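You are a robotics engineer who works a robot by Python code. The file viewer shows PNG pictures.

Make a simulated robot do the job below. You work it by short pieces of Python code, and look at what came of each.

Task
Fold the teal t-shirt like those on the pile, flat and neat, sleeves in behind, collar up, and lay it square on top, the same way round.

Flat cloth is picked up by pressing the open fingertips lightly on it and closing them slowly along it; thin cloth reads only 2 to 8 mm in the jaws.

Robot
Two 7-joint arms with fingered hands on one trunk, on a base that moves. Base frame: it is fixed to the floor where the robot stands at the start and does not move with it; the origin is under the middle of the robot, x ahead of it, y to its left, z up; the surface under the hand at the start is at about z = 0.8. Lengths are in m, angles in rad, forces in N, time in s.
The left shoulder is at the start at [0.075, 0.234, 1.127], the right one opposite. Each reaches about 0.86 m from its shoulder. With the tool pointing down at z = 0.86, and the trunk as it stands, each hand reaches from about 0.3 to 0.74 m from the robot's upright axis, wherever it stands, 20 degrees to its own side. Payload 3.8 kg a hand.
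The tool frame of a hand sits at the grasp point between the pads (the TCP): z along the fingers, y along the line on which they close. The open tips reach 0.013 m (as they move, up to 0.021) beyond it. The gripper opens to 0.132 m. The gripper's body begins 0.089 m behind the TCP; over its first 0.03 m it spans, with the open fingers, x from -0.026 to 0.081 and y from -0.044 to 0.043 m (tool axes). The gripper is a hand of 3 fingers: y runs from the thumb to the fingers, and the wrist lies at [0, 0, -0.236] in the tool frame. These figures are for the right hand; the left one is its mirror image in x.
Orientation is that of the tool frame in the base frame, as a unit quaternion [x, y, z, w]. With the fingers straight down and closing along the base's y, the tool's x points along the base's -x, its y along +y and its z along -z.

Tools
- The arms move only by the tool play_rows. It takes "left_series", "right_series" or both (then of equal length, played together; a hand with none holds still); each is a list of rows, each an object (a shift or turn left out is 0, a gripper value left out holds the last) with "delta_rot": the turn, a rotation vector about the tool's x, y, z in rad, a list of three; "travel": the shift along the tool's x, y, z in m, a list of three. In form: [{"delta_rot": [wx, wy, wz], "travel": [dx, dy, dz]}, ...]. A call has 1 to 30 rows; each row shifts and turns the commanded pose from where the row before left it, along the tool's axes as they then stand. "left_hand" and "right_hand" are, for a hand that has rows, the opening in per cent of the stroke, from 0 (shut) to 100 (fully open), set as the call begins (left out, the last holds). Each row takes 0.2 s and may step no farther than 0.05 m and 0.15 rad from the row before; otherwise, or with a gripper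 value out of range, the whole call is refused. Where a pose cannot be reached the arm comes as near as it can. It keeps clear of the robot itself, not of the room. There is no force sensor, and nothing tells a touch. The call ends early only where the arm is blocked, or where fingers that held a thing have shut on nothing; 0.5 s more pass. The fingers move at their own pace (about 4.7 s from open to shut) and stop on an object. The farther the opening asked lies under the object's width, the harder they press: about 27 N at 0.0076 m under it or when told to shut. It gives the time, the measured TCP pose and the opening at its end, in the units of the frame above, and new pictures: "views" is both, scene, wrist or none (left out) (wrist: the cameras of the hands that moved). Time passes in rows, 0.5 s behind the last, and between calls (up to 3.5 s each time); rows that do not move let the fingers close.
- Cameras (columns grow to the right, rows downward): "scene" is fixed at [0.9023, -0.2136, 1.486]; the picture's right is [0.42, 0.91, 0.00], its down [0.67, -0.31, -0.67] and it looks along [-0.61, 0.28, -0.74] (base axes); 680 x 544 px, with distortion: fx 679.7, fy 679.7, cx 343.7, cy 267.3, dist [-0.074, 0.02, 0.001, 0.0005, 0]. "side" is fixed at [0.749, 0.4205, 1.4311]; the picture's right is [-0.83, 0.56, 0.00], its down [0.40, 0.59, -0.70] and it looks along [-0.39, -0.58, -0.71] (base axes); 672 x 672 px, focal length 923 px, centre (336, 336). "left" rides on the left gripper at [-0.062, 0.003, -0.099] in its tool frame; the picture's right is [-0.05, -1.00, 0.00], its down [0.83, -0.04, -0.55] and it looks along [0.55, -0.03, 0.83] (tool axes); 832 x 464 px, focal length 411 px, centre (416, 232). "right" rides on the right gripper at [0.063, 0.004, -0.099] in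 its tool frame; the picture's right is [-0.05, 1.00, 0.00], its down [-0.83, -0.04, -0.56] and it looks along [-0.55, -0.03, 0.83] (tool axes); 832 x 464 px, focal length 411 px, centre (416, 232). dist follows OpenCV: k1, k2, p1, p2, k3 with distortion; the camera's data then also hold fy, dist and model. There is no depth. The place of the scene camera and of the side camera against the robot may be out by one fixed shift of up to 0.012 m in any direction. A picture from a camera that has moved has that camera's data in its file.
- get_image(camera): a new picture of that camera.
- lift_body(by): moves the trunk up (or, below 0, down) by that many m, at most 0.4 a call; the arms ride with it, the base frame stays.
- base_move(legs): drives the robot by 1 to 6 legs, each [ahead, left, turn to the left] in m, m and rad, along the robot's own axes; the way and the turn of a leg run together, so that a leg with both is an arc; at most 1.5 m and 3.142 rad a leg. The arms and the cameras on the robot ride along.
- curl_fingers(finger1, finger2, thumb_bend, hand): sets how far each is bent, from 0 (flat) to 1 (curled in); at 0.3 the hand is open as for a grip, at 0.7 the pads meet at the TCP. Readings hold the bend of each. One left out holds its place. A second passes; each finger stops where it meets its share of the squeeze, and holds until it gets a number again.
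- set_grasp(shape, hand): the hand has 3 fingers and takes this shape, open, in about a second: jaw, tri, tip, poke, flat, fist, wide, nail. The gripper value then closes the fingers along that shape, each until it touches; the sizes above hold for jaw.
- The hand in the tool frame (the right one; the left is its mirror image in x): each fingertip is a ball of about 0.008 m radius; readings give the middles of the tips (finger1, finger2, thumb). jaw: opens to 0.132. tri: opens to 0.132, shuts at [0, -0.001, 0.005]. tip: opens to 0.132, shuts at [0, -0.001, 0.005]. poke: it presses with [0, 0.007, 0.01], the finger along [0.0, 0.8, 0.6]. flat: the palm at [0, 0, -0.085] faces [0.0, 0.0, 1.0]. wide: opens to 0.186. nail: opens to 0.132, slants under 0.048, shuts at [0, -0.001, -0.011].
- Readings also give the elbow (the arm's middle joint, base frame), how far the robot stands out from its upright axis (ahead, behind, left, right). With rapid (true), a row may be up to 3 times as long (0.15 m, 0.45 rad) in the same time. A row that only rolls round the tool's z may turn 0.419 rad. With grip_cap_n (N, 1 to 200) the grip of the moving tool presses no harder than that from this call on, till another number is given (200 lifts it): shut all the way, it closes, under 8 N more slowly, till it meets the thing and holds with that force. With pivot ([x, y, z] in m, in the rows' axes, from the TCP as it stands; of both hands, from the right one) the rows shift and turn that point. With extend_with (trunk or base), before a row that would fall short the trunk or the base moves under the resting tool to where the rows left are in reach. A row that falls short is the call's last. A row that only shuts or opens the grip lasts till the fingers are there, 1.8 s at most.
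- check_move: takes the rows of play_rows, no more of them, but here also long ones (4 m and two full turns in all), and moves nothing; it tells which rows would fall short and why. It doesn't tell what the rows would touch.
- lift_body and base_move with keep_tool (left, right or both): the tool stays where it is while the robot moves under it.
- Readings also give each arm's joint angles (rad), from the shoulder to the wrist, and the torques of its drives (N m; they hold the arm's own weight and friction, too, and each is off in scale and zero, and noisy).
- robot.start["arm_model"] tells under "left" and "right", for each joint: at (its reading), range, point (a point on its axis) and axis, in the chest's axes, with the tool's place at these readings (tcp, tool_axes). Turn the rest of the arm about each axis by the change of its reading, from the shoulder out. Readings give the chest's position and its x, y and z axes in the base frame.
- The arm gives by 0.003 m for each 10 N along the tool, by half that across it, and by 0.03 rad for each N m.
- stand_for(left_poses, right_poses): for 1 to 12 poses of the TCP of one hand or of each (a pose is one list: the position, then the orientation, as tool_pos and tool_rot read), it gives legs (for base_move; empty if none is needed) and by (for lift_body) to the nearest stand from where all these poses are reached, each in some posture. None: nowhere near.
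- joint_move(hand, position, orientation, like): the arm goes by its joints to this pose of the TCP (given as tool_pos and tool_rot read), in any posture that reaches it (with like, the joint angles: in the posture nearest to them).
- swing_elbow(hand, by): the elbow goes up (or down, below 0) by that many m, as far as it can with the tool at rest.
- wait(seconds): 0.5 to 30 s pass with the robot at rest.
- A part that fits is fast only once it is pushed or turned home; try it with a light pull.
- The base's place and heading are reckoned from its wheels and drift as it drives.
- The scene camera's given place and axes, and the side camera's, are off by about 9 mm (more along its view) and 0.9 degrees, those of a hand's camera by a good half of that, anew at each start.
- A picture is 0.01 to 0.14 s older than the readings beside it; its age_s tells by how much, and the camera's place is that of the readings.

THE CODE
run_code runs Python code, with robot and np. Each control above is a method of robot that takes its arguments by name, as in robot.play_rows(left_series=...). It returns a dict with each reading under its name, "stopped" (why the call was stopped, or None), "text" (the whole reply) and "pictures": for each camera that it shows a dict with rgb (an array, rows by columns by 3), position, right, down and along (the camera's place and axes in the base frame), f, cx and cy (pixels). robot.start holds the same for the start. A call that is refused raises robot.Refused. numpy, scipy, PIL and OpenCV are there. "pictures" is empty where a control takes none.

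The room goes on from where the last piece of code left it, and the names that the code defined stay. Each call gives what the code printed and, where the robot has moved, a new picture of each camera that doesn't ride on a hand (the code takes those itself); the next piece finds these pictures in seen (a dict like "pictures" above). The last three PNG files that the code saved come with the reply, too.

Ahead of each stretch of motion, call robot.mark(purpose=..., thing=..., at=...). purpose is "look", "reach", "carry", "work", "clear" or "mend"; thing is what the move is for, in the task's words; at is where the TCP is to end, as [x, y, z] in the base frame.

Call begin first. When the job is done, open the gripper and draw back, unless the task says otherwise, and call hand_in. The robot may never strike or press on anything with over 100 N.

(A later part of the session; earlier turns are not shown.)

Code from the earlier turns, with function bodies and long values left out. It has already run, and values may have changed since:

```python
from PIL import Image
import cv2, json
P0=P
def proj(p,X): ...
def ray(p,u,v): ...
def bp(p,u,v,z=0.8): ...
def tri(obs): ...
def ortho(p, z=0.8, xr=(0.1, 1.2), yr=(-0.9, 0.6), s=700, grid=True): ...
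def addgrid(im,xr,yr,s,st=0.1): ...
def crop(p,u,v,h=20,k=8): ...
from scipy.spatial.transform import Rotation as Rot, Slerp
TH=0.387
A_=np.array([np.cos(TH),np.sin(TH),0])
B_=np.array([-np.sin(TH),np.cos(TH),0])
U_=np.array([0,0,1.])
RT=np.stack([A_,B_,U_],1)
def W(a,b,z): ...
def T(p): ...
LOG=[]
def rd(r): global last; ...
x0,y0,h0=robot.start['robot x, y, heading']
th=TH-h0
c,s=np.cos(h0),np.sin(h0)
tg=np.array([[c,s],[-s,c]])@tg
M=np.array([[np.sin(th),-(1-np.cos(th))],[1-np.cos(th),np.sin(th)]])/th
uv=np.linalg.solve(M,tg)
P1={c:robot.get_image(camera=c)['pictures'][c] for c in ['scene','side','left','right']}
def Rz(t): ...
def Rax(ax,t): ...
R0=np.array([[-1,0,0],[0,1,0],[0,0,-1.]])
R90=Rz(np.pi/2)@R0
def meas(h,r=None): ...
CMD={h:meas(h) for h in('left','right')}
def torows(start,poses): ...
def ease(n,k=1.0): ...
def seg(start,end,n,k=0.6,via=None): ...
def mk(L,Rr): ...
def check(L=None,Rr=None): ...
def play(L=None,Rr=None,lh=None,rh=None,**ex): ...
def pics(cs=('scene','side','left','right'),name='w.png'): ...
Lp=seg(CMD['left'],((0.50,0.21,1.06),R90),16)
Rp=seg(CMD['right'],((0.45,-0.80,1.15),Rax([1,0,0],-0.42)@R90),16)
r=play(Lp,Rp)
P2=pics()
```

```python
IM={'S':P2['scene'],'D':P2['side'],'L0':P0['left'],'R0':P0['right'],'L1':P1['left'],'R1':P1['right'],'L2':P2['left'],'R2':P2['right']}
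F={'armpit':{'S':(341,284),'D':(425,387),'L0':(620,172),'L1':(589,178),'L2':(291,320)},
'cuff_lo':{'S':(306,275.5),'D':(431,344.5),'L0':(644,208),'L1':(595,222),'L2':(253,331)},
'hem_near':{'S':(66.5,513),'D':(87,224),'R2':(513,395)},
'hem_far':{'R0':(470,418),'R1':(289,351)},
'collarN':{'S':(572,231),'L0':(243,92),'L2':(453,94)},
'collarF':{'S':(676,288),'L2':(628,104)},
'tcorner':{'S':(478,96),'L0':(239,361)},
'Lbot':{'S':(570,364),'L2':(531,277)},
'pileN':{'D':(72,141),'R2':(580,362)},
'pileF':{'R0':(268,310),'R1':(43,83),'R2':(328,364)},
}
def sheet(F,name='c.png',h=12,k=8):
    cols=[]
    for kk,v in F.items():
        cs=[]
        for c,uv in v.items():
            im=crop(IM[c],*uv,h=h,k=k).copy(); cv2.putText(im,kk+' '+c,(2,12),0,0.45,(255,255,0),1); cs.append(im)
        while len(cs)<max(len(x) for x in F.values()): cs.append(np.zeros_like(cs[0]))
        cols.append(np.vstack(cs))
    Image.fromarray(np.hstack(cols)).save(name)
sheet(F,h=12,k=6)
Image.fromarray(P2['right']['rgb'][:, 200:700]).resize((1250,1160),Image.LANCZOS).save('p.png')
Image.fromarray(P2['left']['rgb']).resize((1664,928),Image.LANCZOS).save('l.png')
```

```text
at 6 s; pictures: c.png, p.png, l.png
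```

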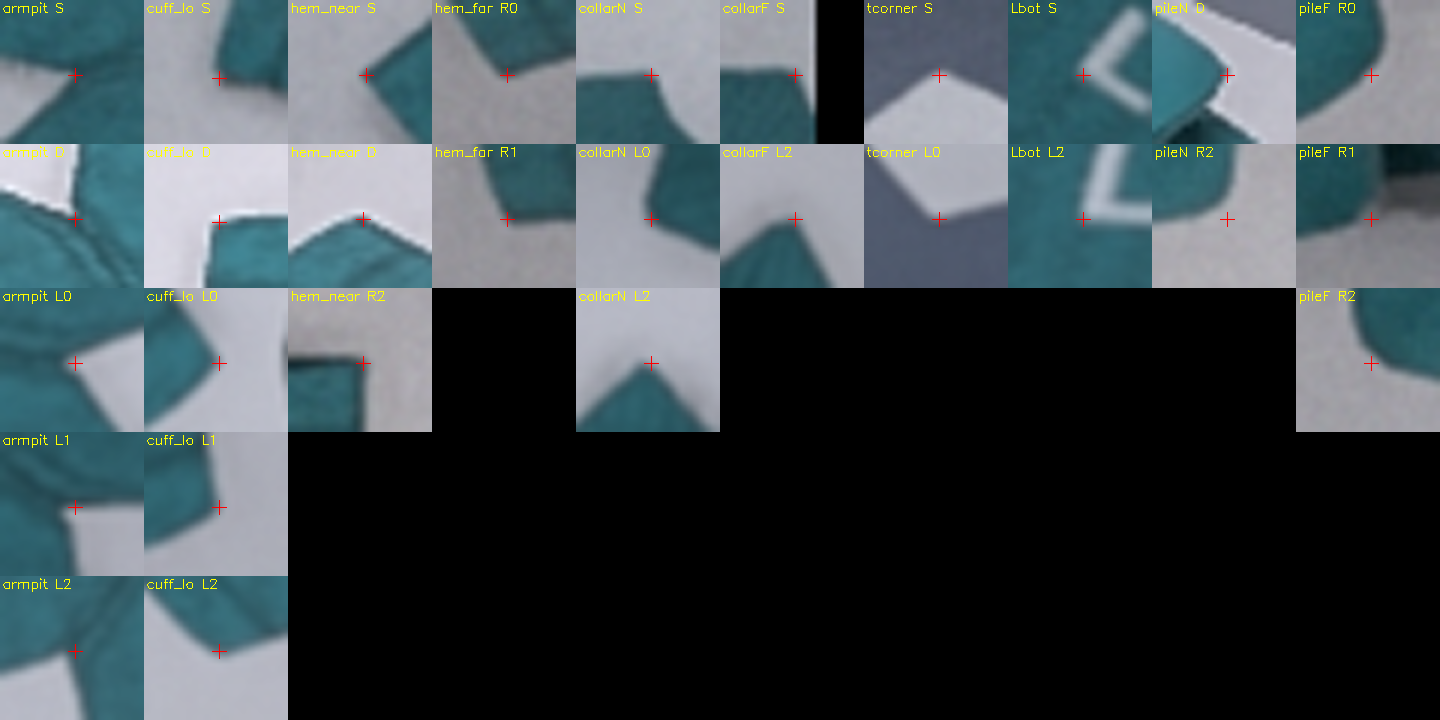

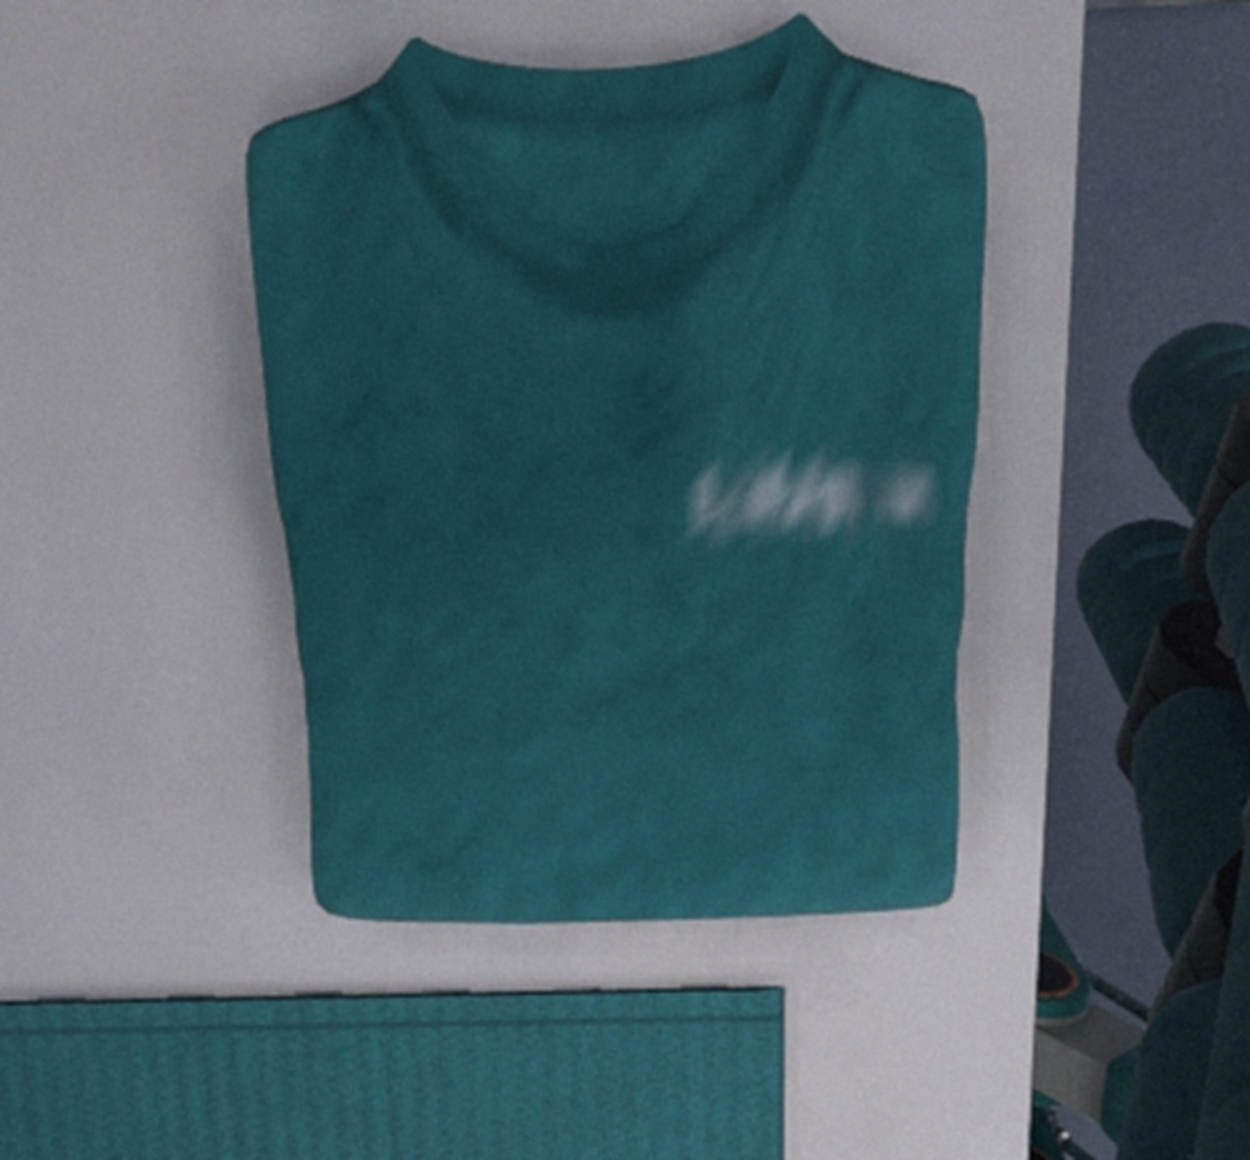

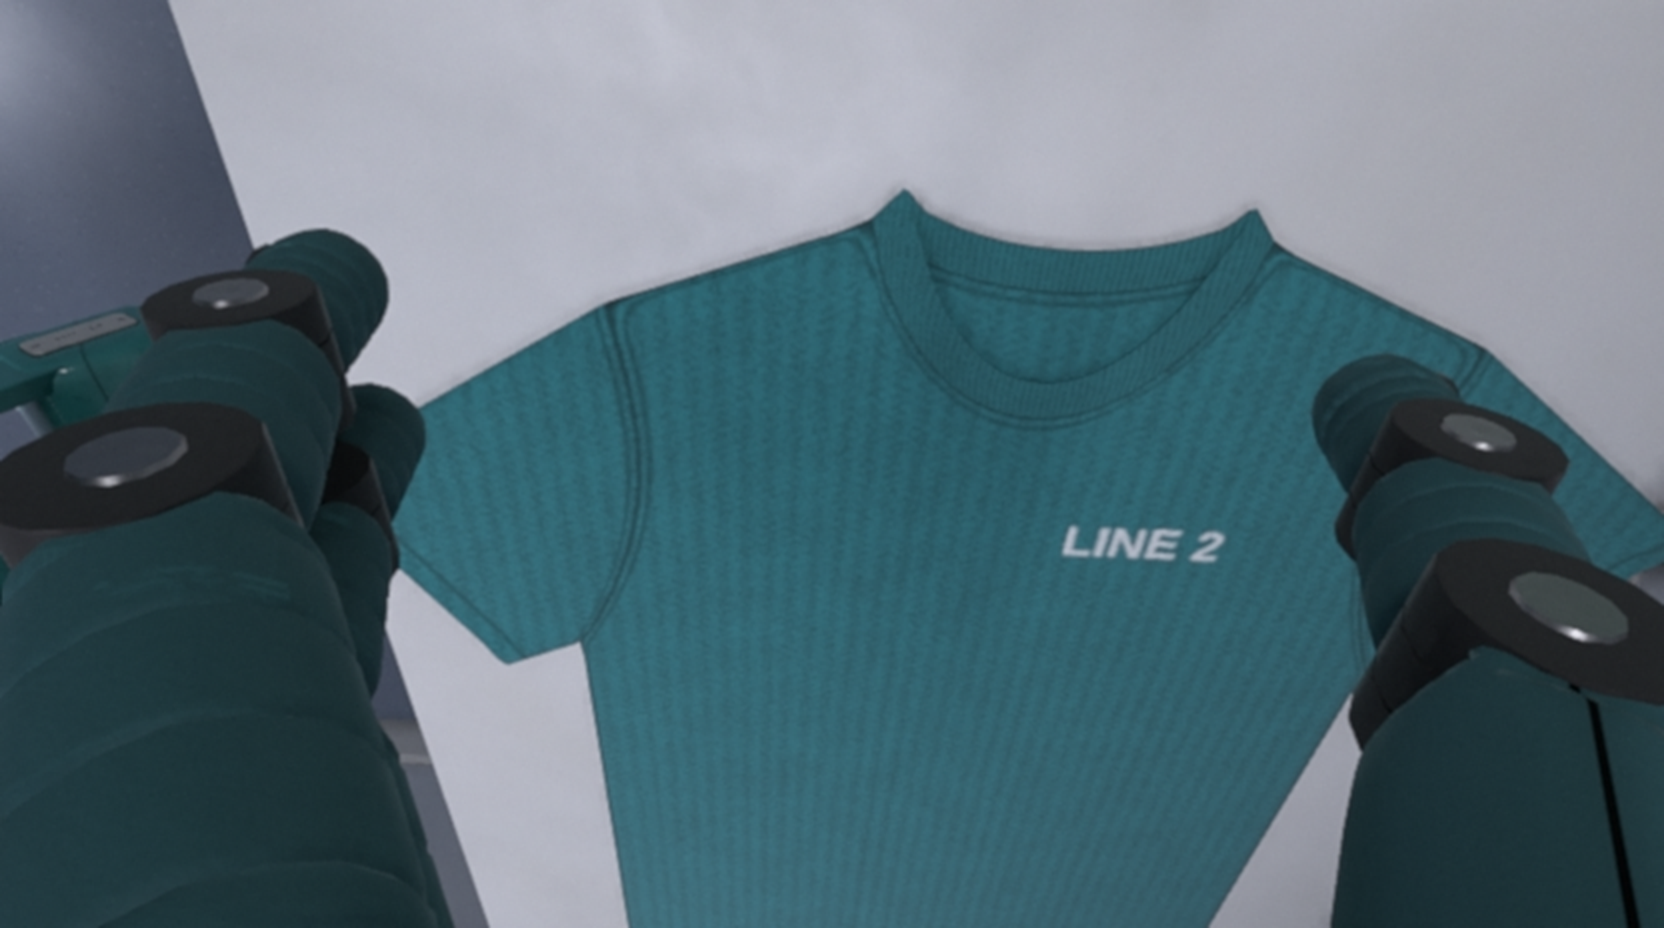

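```python
from scipy.optimize import least_squares
F={'armpit':{'S':(340.7,283.4),'D':(424.5,386.3),'L0':(618.5,171.5),'L1':(587,178),'L2':(290.3,319.7)},
'cuff_lo':{'S':(305.5,275.5),'D':(430,344.3),'L0':(643.5,208),'L1':(594.3,222),'L2':(253,331.3)},
'hem_near':{'S':(66.3,513),'D':(87,223.7),'R2':(513,394.5)},
'hem_far':{'R0':(469.6,418.3),'R1':(288.5,351.2)},
'collarN':{'S':(572,230.5),'L0':(242.3,92),'L2':(452,94)},
'collarF':{'S':(675.7,287.3),'L2':(627.5,104)},
'tcorner':{'S':(478,95.5),'L0':(238.7,361)},
'Lbot':{'S':(569.3,363.7),'L2':(530.7,277.2)},
'shoulder':{'S':(468,208.5),'D':(653.5,537),'L0':(377,209),'L1':(343,127),'L2':(302,151.5)},
'tip':{'S':(330,194.5),'D':(605,350)},
'pileN':{'D':(71,141),'R2':(579.5,360.5)},
'pileF':{'R0':(268,309),'R1':(42.5,82),'R2':(328.5,363.5)},
}
names=list(F)
CAMOF={'S':'scene','D':'side','L':'left','R':'right'}
def corr(p,d,odo=None):
    q=dict(p);Rm=np.stack([p['right'],p['down'],p['along']],1)
    pos=np.array(p['position'])+Rm@d[:3];Rm=Rm@Rot.from_rotvec(d[3:6]).as_matrix()
    if odo is not None:
        pos=Rz(odo[2])@pos+[odo[0],odo[1],0];Rm=Rz(odo[2])@Rm
    q['position']=pos;q['right'],q['down'],q['along']=Rm.T
    return q
ci={'scene':0,'side':1,'left':2,'right':3}
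hv=[k for k in IM if k[0] in 'LR']
def unpack(x):
    C=x[:24].reshape(4,6);odo=x[24:27];zt=x[27];E=x[28:28+6*len(hv)].reshape(-1,6);X=x[28+6*len(hv):].reshape(-1,3)
    cams={}
    for k,p in IM.items():
        d=C[ci[CAMOF[k[0]]]]+(E[hv.index(k)] if k in hv else 0)
        cams[k]=corr(p,d,odo if k[-1]=='0' else None)
    return C,odo,zt,E,X,cams
def res(x):
    C,odo,zt,E,X,cams=unpack(x);r=[]
    for i,n in enumerate(names):
        sg=2.0 if n.startswith('pile') or n in('shoulder','tip') else 0.7
        for k,uv in F[n].items(): r+=list((proj(cams[k],X[i])-uv)/sg)
        if n=='tcorner': r.append((X[i,2]-zt+0.004)/0.002)
        elif not n.startswith('pile'): r.append((X[i,2]-zt)/0.002)
    r.append((X[names.index('pileN'),2]-X[names.index('pileF'),2])/0.003)
    r+=list((C[:2]/[.008,.008,.011,.01,.01,.01]).ravel())+list((C[2:]/[.003,.003,.004,.006,.006,.006]).ravel())
    r+=list(odo/[.004,.004,.008])+list((E/[.0015,.0015,.0015,.003,.003,.003]).ravel())
    return np.array(r)
X0=np.array([tri([(IM[k],*uv) for k,uv in F[n].items()])[0] for n in names])
x0=np.concatenate([np.zeros(27),[0.82],np.zeros(6*len(hv)),X0.ravel()])
sol=least_squares(res,x0,x_scale=0.01)
C,odo,zt,E,X,cams=unpack(sol.x)
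cov=np.linalg.inv(sol.jac.T@sol.jac)
print('cost',sol.cost,'zt',zt,np.sqrt(cov[27,27]),'odo',odo.round(4));print(C.round(4))
for i,n in enumerate(names): print(n,T(X[i]).round(4),[(k,(proj(cams[k],X[i])-uv).round(1).tolist()) for k,uv in F[n].items()])
CC={c:C[i] for c,i in ci.items()}
def cal(p,c): return corr(p,CC[c])
def orthoT(p,z,ar=(0.15,1.05),br=(-1.1,0.4),s=900,grid=True,st=0.1):
    xs=np.arange(ar[1],ar[0],-1/s); ys=np.arange(br[1],br[0],-1/s)
    Y,X=np.meshgrid(ys,xs); G=np.stack([X,Y,np.full_like(X,z)],-1)@RT.T
    uv=proj(p,G).astype(np.float32)
    im=cv2.remap(np.ascontiguousarray(p['rgb']),uv[...,0],uv[...,1],cv2.INTER_LINEAR)
    return addgrid(im,ar,br,s,st) if grid else im
zp=X[names.index('pileN'),2]
Image.fromarray(orthoT(cams['R2'],zp,(0.2,0.65),(-1.05,-0.5),2000,st=0.05)).save('p.png')
Image.fromarray(orthoT(cams['L2'],zt,(0.15,1.05),(-0.6,0.3),1200,st=0.05)).save('l.png')
Image.fromarray(orthoT(cams['S'],zt,(0.15,1.05),(-0.6,0.3),1200,st=0.05)).save('s.png')
```

```text
cost 21.605377282295976 zt 0.8006173228998893 0.0036704264989761487 odo [0.0004 0.0017 0.0005]
[[-0.002   0.0061  0.0089 -0.0021 -0.0049  0.0186]
 [ 0.0055  0.0052 -0.0009 -0.0053  0.0032  0.0047]
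 [-0.004   0.0058 -0.0014 -0.0045 -0.0015  0.0053]
 [ 0.0027  0.0005  0.0071  0.0039  0.0037 -0.0017]]
armpit [ 0.3524 -0.1196  0.8   ] [('S', [1.0, 1.0]), ('D', [-0.0, -0.0]), ('L0', [-0.2, 0.3]), ('L1', [0.1, -0.0]), ('L2', [-0.9, 0.5])]
cuff_lo [ 0.3052 -0.1401  0.8011] [('S', [-0.6, -0.7]), ('D', [0.2, 0.3]), ('L0', [0.4, -0.2]), ('L1', [-0.1, 0.3]), ('L2', [0.9, -0.4])]
hem_near [ 0.349  -0.5376  0.7999] [('S', [-0.0, -0.3]), ('D', [-0.2, 0.0]), ('R2', [-0.1, -0.1])]
hem_far [ 0.8391 -0.5439  0.8007] [('R0', [-0.3, 0.2]), ('R1', [0.3, -0.1])]
collarN [0.5287 0.1681 0.8009] [('S', [0.2, 0.3]), ('L0', [0.1, 0.3]), ('L2', [0.1, 0.0])]
collarF [0.6839 0.1669 0.8004] [('S', [0.0, -0.0]), ('L2', [-0.0, 0.0])]
tcorner [0.2345 0.3621 0.797 ] [('S', [-0.3, -0.3]), ('L0', [-0.1, -0.4])]
Lbot [ 0.6389 -0.0332  0.8016] [('S', [-0.2, 0.1]), ('L2', [0.1, -0.1])]
shoulder [0.3904 0.1066 0.8004] [('S', [-1.7, 0.2]), ('D', [-0.5, -0.9]), ('L0', [-1.6, -1.2]), ('L1', [-1.3, -1.5]), ('L2', [-1.9, 1.1])]
tip [ 2.211e-01 -8.000e-04  8.003e-01] [('S', [0.4, -0.3]), ('D', [-0.2, -0.3])]
pileN [ 0.2899 -0.6042  0.8483] [('D', [0.7, -1.0]), ('R2', [-1.0, -0.2])]
pileF [ 0.5536 -0.6107  0.8488] [('R0', [2.0, -0.6]), ('R1', [-1.0, 0.8]), ('R2', [1.7, -0.7])]
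at 6 s; pictures: p.png, l.png, s.png
```

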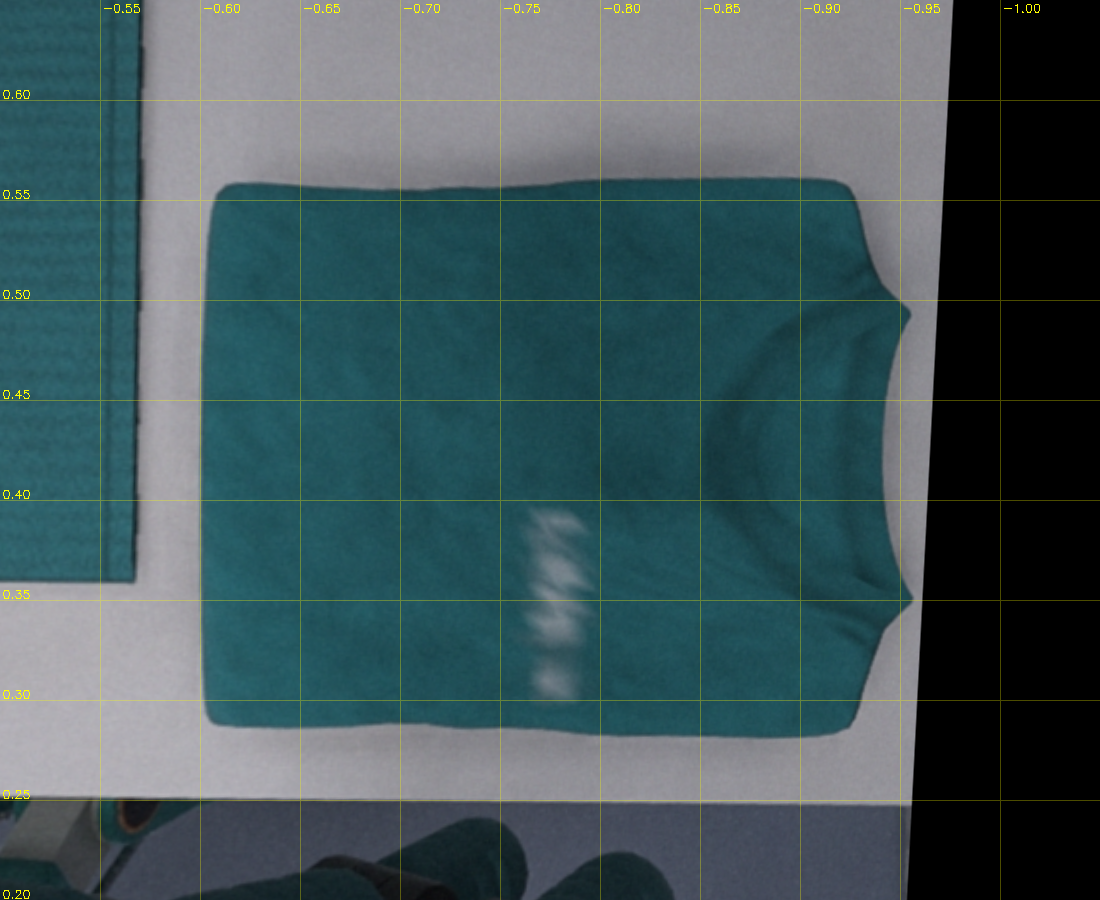

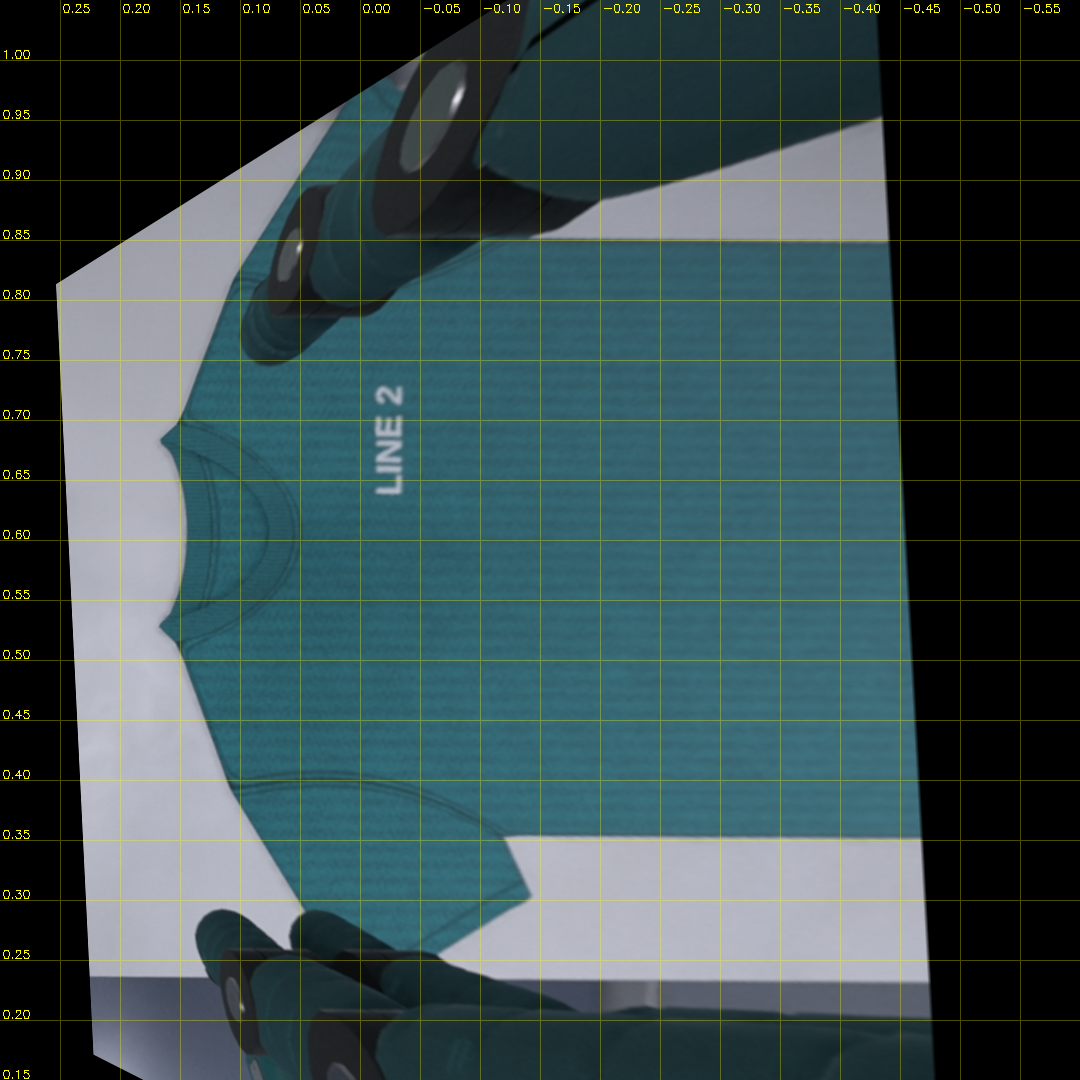

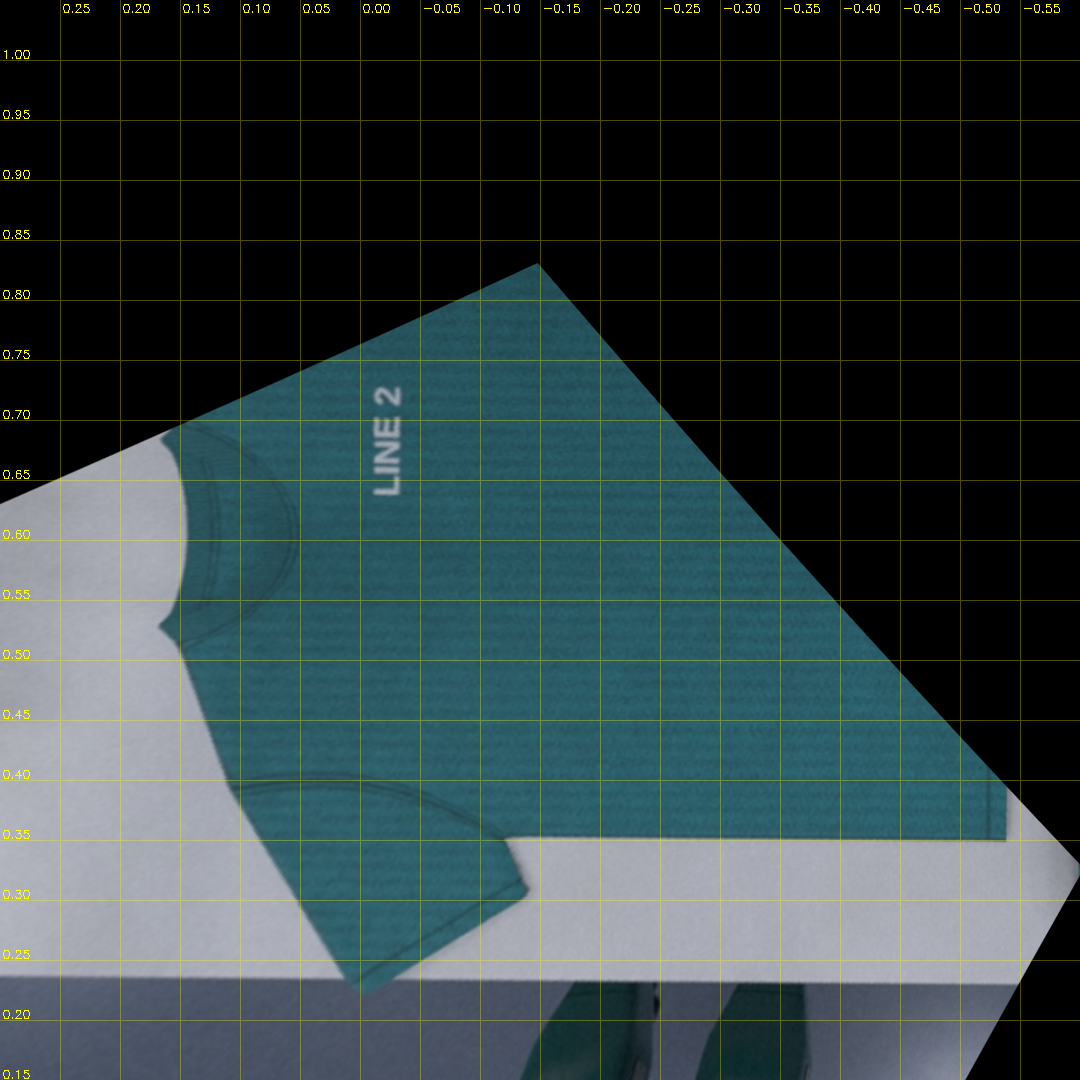

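```python
GL=np.array([0.467,0.103]);GR=np.array([0.461,-0.512])
Lp=seg(CMD['left'],((*GL,0.85),R90),16,via=(0.47,0.11,0.98))
Rp=seg(CMD['right'],((*GR,0.85),R90),16,via=(0.46,-0.53,1.05))
robot.mark(purpose='reach',thing='teal t-shirt, near fold line at shoulder and hem',at=W(*GR,0.82).tolist())
r=play(Lp,Rp,lh=40,rh=40)
P3=pics()
```

```text
left_series 16 max step 0.0193 0.0
right_series 16 max step 0.0354 0.034
t 9.6 stopped None base [0.0566, -0.1613, 0.393] chest [ 0.019 -0.169  1.113]
left [0.4671 0.1017 0.8491] z [-0. -0. -1.] y [-1. -0.  0.] open 0.0531 q [1.847, 1.377, -1.585, 1.913, -1.475, 1.265, 0.916] tau [12.91, 4.67, 5.49, -0.52, -0.15, -0.09, 0.02]
right [ 0.4614 -0.5127  0.8497] z [-0. -0. -1.] y [-1. -0.  0.] open 0.0534 q [1.827, 1.541, -1.627, 1.89, -1.45, 1.239, 0.724] tau [12.44, 4.44, 4.17, -1.27, -0.06, -0.05, 0.02]
left err mm [ 0.1 -1.3 -0.9] rot [-0.004  0.002  0.002] tips [[-0.0123, 0.0349, 0.0051], [0.0127, 0.0356, 0.0049], [-0.0005, -0.0357, 0.0042]]
right err mm [ 0.4 -0.7 -0.3] rot [-0.004  0.002  0.   ] tips [[0.0121, 0.0342, 0.0051], [-0.0125, 0.0339, 0.0046], [0.0001, -0.0356, 0.0044]]
at 10 s; pictures: scene, side, w.png
```

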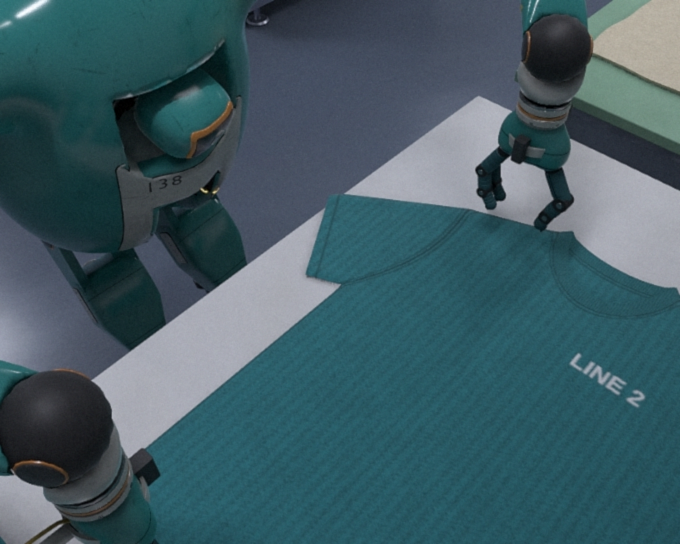

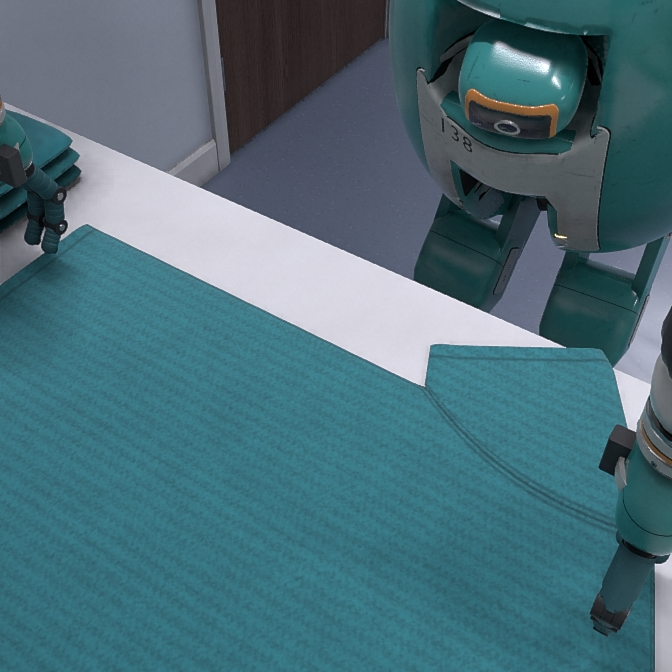

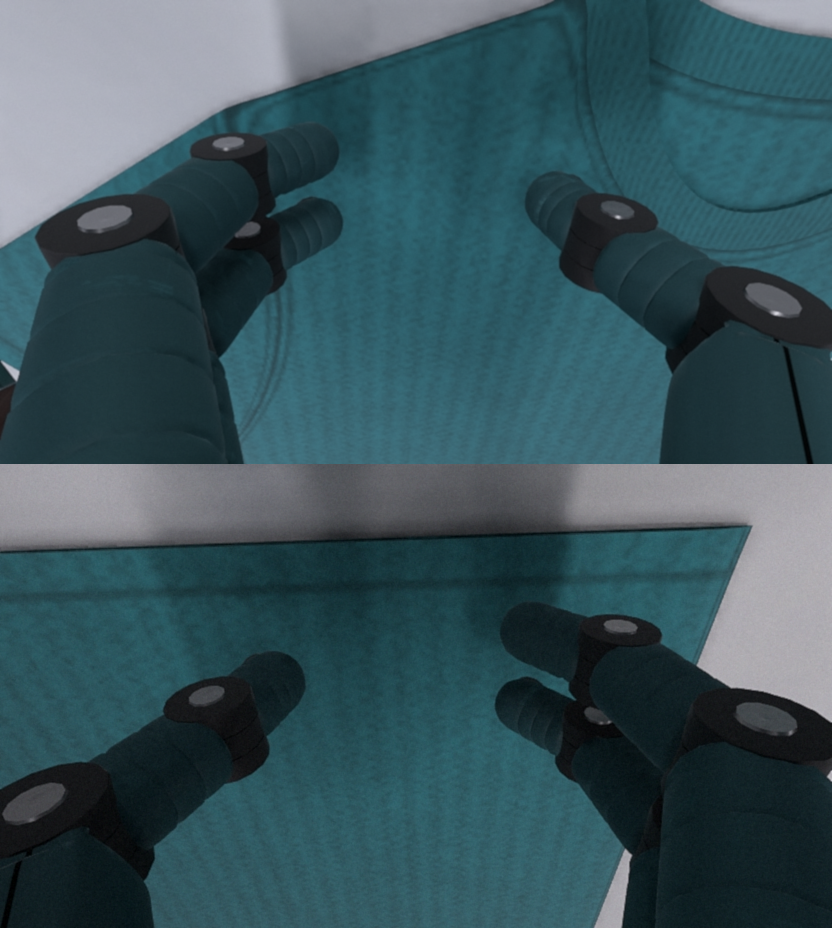

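```python
L3=cal(P3['left'],'left');R3=cal(P3['right'],'right')
for z in(0.797,0.801,0.805):
    print(z,'hem',T(bp(R3,751,62.5,z)).round(4),T(bp(R3,0,88,z)).round(4),T(bp(R3,595,463,z)).round(4),'sh',T(bp(L3,222,108,z)).round(4),T(bp(L3,740,211,z)).round(4))
print(T(tri([(R3,751,62.5),(cams['R2'],513,394.5),(cams['S'],66.3,513),(cams['D'],87,223.7)])[0]))
a=orthoT(L3,0.801,(0.33,0.65),(-0.05,0.2),2000,st=0.05);b=orthoT(cams['L2'],0.801,(0.33,0.65),(-0.05,0.2),2000,st=0.05);c=orthoT(R3,0.801,(0.33,0.65),(-0.6,-0.35),2000,st=0.05)
Image.fromarray(np.hstack([a,b,c])).save('o.png')
def tipsW(h,r=None):
    r=r or last
    R=Rot.from_quat(r[h+'_tool_rot']).as_matrix()
    return np.array(r[h+'_tool_pos'])+np.array(r[h+'_fingertips'])@R.T
print(proj(L3,tipsW('left')),proj(R3,tipsW('right')),proj(cams['S'],tipsW('left')),proj(cams['D'],tipsW('right')))
```

```text
0.797 hem [ 0.3442 -0.537   0.797 ] [ 0.5999 -0.5415  0.797 ] [ 0.3479 -0.2816  0.797 ] sh [0.3896 0.1075 0.797 ] [0.6089 0.0726 0.797 ]
0.801 hem [ 0.3473 -0.5379  0.801 ] [ 0.5959 -0.5423  0.801 ] [ 0.3509 -0.2895  0.801 ] sh [0.3915 0.1088 0.801 ] [0.6051 0.0748 0.801 ]
0.805 hem [ 0.3503 -0.5388  0.805 ] [ 0.592  -0.5431  0.805 ] [ 0.3538 -0.2974  0.805 ] sh [0.3933 0.1102 0.805 ] [0.6013 0.0771 0.805 ]
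[ 0.34861919 -0.53766401  0.80025525]
[[305.1347028  144.99830686]
 [310.93828173 220.66427247]
 [546.20059928 194.06219851]] [[532.56138966 166.98329543]
 [522.85512872 245.33154308]
 [276.43960804 219.16011121]] [[497.91854705 196.5717591 ]
 [487.32329111 205.41411353]
 [537.8059514  224.3649167 ]] [[ 31.53261043 234.58855099]
 [ 49.1209126  243.27385506]
 [-14.61875245 278.65280662]]
at 10 s; pictures: o.png
```

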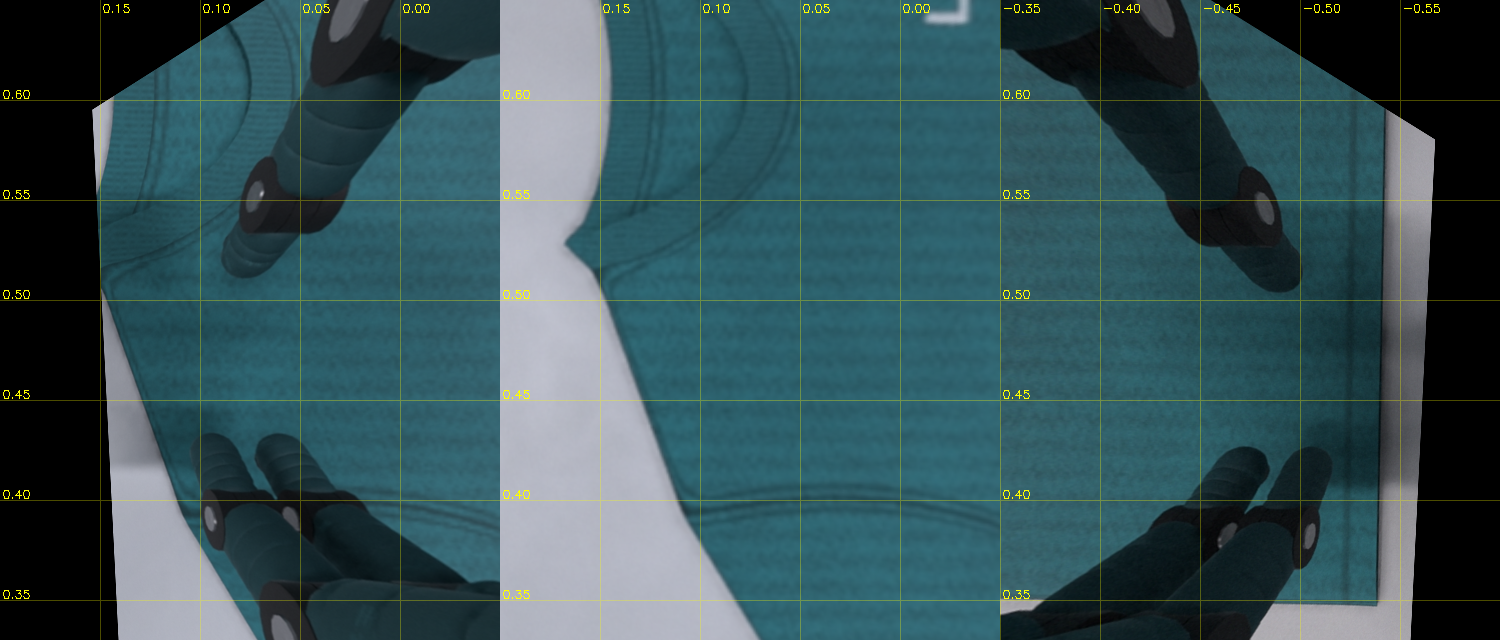

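```python
Lp=seg(CMD['left'],((*GL,0.8145),R90),5,k=1)
Rp=seg(CMD['right'],((*GR,0.8145),R90),5,k=1)
r=play(Lp,Rp)
print(r['left_bend'],r['right_bend'])
P4=pics()
```

```text
left_series 5 max step 0.0105 0.0
right_series 5 max step 0.0105 0.0
t 10.9 stopped None base [0.0566, -0.1613, 0.393] chest [ 0.019 -0.169  1.113]
left [0.4672 0.1022 0.8145] z [ 0.  0. -1.] y [-1. -0. -0.] open 0.0531 q [1.785, 1.344, -1.607, 1.899, -1.541, 1.203, 0.935] tau [13.02, 4.65, 5.02, -0.47, -0.13, -0.1, -0.01]
right [ 0.4609 -0.5127  0.8156] z [-0. -0. -1.] y [-1. -0.  0.] open 0.0536 q [1.796, 1.504, -1.688, 1.874, -1.491, 1.152, 0.737] tau [11.46, 3.57, 4.02, -1.14, 0.17, -0.03, -0.02]
left err mm [ 0.2 -0.8  0. ] rot [ 0.002 -0.003  0.   ] tips [[-0.0123, 0.0349, 0.0051], [0.0127, 0.0356, 0.0049], [-0.0005, -0.0357, 0.0042]]
right err mm [-0.1 -0.7  1.1] rot [-0.004  0.002  0.   ] tips [[0.0121, 0.0342, 0.0051], [-0.0125, 0.0339, 0.0046], [0.0001, -0.0356, 0.0044]]
[0.54, 0.54, 0.54] [0.54, 0.54, 0.54]
at 11 s; pictures: scene, side, w.png
```

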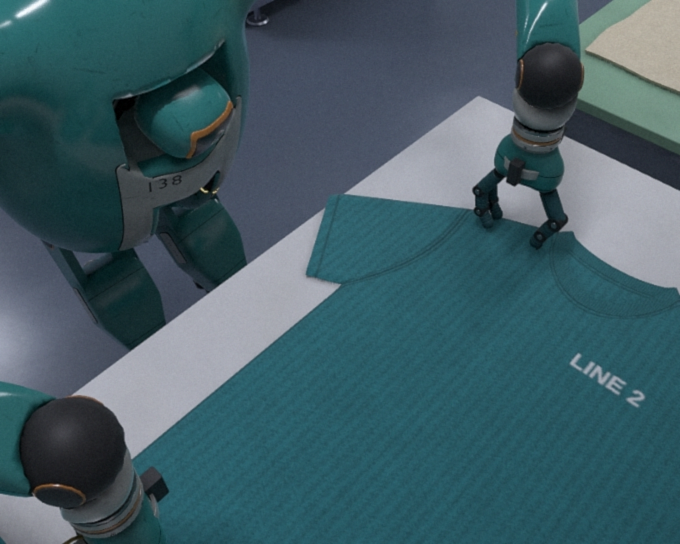

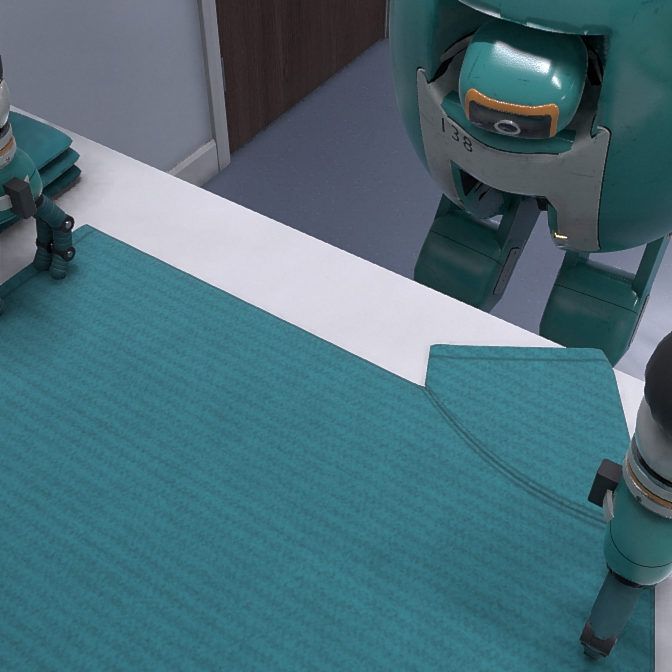

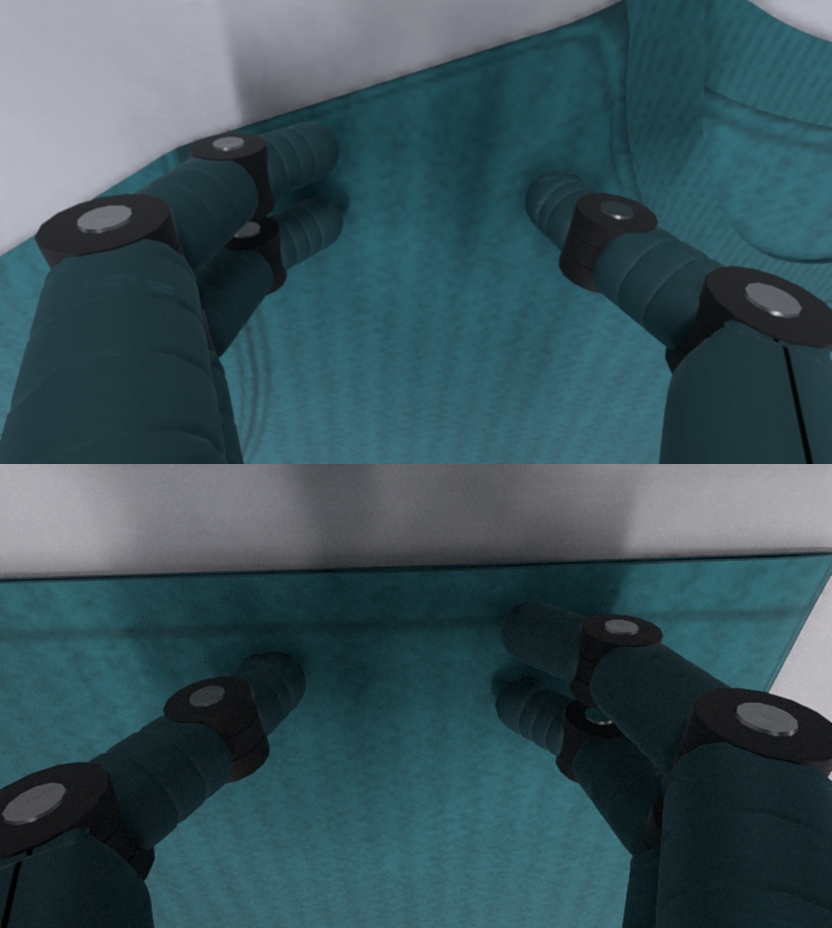

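```python
r=play([((*GL,0.8115),R90)],[((*GR,0.8130),R90)])
print(r['left_bend'],r['right_bend'])
```

```text
left_series 1 max step 0.003 0.0
right_series 1 max step 0.0015 0.0
t 11.4 stopped None base [0.0566, -0.1613, 0.393] chest [ 0.019 -0.169  1.113]
left [0.4671 0.1022 0.8116] z [ 0. -0. -1.] y [-1. -0. -0.] open 0.0531 q [1.78, 1.342, -1.609, 1.897, -1.546, 1.197, 0.935] tau [12.63, 4.15, 5.04, -0.83, 0.01, 0.06, -0.09]
right [ 0.4609 -0.5127  0.8153] z [-0. -0. -1.] y [-1. -0.  0.] open 0.0536 q [1.794, 1.503, -1.688, 1.873, -1.489, 1.154, 0.737] tau [10.97, 3.54, 3.92, -1.13, 0.11, -0.35, 0.02]
left err mm [ 0.1 -0.8  0.1] rot [-0.001 -0.003  0.   ] tips [[-0.0119, 0.0337, 0.0054], [0.0119, 0.0342, 0.0052], [-0.0005, -0.0357, 0.0042]]
right err mm [-0.1 -0.7  2.3] rot [-0.004  0.002  0.   ] tips [[0.0121, 0.0342, 0.0051], [-0.0125, 0.0339, 0.0046], [0.0001, -0.0356, 0.0044]]
[0.54, 0.54, 0.54] [0.54, 0.54, 0.54]
at 11 s; pictures: scene, side
```

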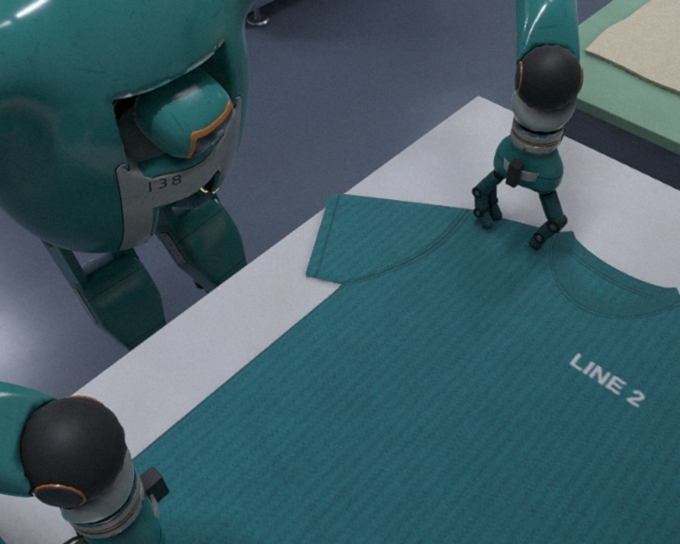

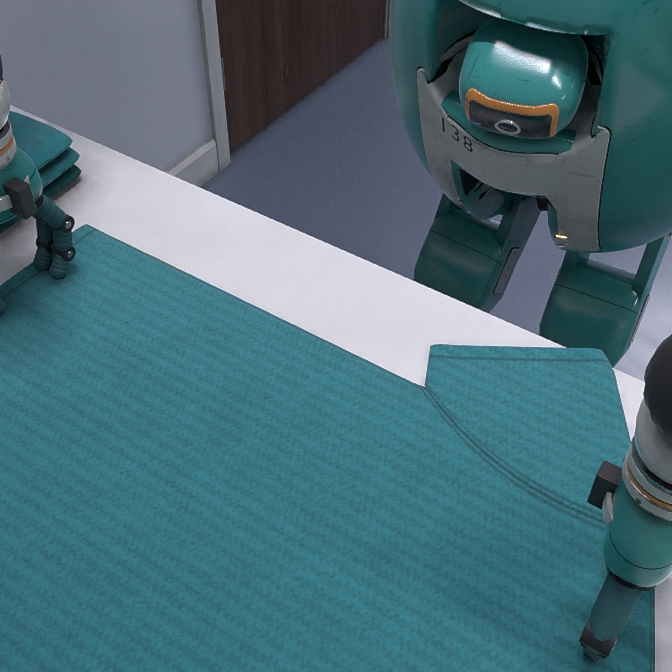

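```python
robot.mark(purpose='work',thing='teal t-shirt: pinch the near fold line',at=W(*GR,0.813).tolist())
r=play([((*GL,0.8095),R90)]*10,[((*GR,0.8130),R90)]*10,lh=0,rh=0)
print(r['left_bend'],r['right_bend'])
P5=pics()
```

```text
left_series 10 max step 0.002 0.0
right_series 10 max step 0.0 0.0
t 13.8 stopped None base [0.0566, -0.1613, 0.393] chest [ 0.018 -0.169  1.113]
left [0.4674 0.1011 0.8124] z [ 0.01 -0.   -1.  ] y [-1.   -0.   -0.01] open 0.0 q [1.78, 1.34, -1.607, 1.899, -1.548, 1.196, 0.937] tau [10.89, 4.24, 3.13, -0.26, -0.25, 0.02, 0.04]
right [ 0.4617 -0.5119  0.8162] z [ 0. -0. -1.] y [-1. -0. -0.] open 0.0015 q [1.796, 1.503, -1.686, 1.874, -1.494, 1.15, 0.74] tau [10.01, 4.39, 2.63, -1.04, 0.07, 0.37, -0.05]
left err mm [ 0.4 -1.9  2.9] rot [-0.001 -0.01   0.   ] tips [[-0.0119, 0.009, 0.0055], [0.0123, 0.0103, 0.0056], [0.0005, -0.0106, 0.0049]]
right err mm [0.7 0.1 3.2] rot [-0.002 -0.004  0.   ] tips [[0.0118, 0.012, 0.0063], [-0.0119, 0.0117, 0.0051], [0.0, -0.0096, 0.0053]]
[0.69, 0.68, 0.7] [0.68, 0.68, 0.7]
at 14 s; pictures: scene, side, w.png
```

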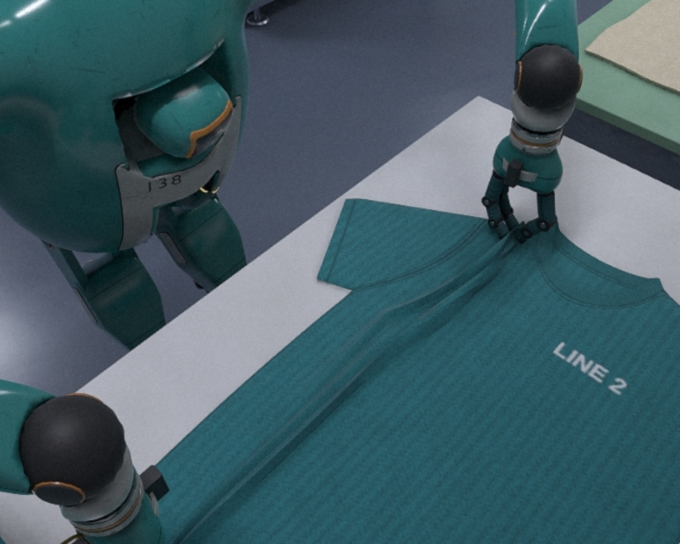

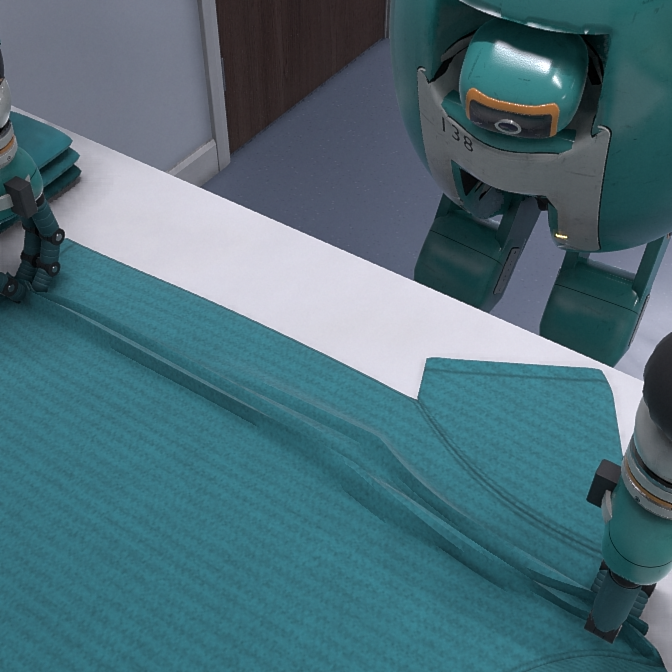

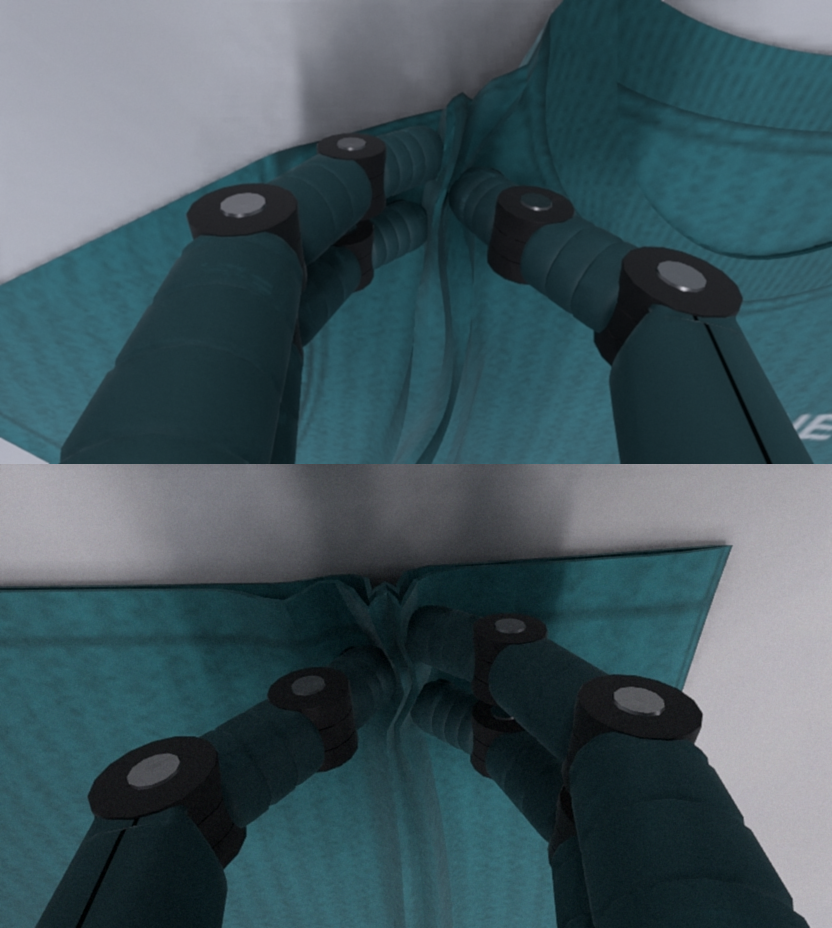

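```python
robot.mark(purpose='work',thing='teal t-shirt: lift the near fold line so that side and sleeve hang',at=W(0.555,-0.512,1.09).tolist())
Lp=seg(CMD['left'],((GL[0]+0.012,GL[1]+0.002,0.88),R90),6,k=0.7)
Rp=seg(CMD['right'],((GR[0]+0.012,GR[1]-0.002,0.883),R90),6,k=0.7)
r=play(Lp,Rp)
P6=pics()
```

```text
left_series 6 max step 0.0156 0.0
right_series 6 max step 0.0155 0.0
t 16.0 stopped None base [0.0566, -0.1613, 0.393] chest [ 0.018 -0.169  1.116]
left [0.4795 0.1034 0.88  ] z [ 0.  0. -1.] y [-1. -0. -0.] open 0.0004 q [1.88, 1.372, -1.557, 1.866, -1.435, 1.325, 0.88] tau [13.52, 4.07, 5.6, -1.51, -0.17, 0.23, -0.03]
right [ 0.473  -0.5148  0.8829] z [-0. -0. -1.] y [-1. -0.  0.] open 0.0 q [1.881, 1.534, -1.618, 1.84, -1.398, 1.302, 0.682] tau [13.05, 4.08, 4.62, -1.51, -0.09, 0.49, -0.04]
left err mm [ 0.5 -1.6  0. ] rot [ 0.002 -0.003  0.003] tips [[-0.012, 0.0045, 0.0055], [0.0115, 0.0038, 0.0049], [0.0002, -0.0127, 0.0037]]
right err mm [-0.  -0.8 -0.1] rot [-0.001  0.002  0.   ] tips [[0.0112, 0.0064, 0.0041], [-0.0115, 0.0068, 0.0054], [-0.0001, -0.0081, 0.0043]]
at 16 s; pictures: scene, side, w.png
```

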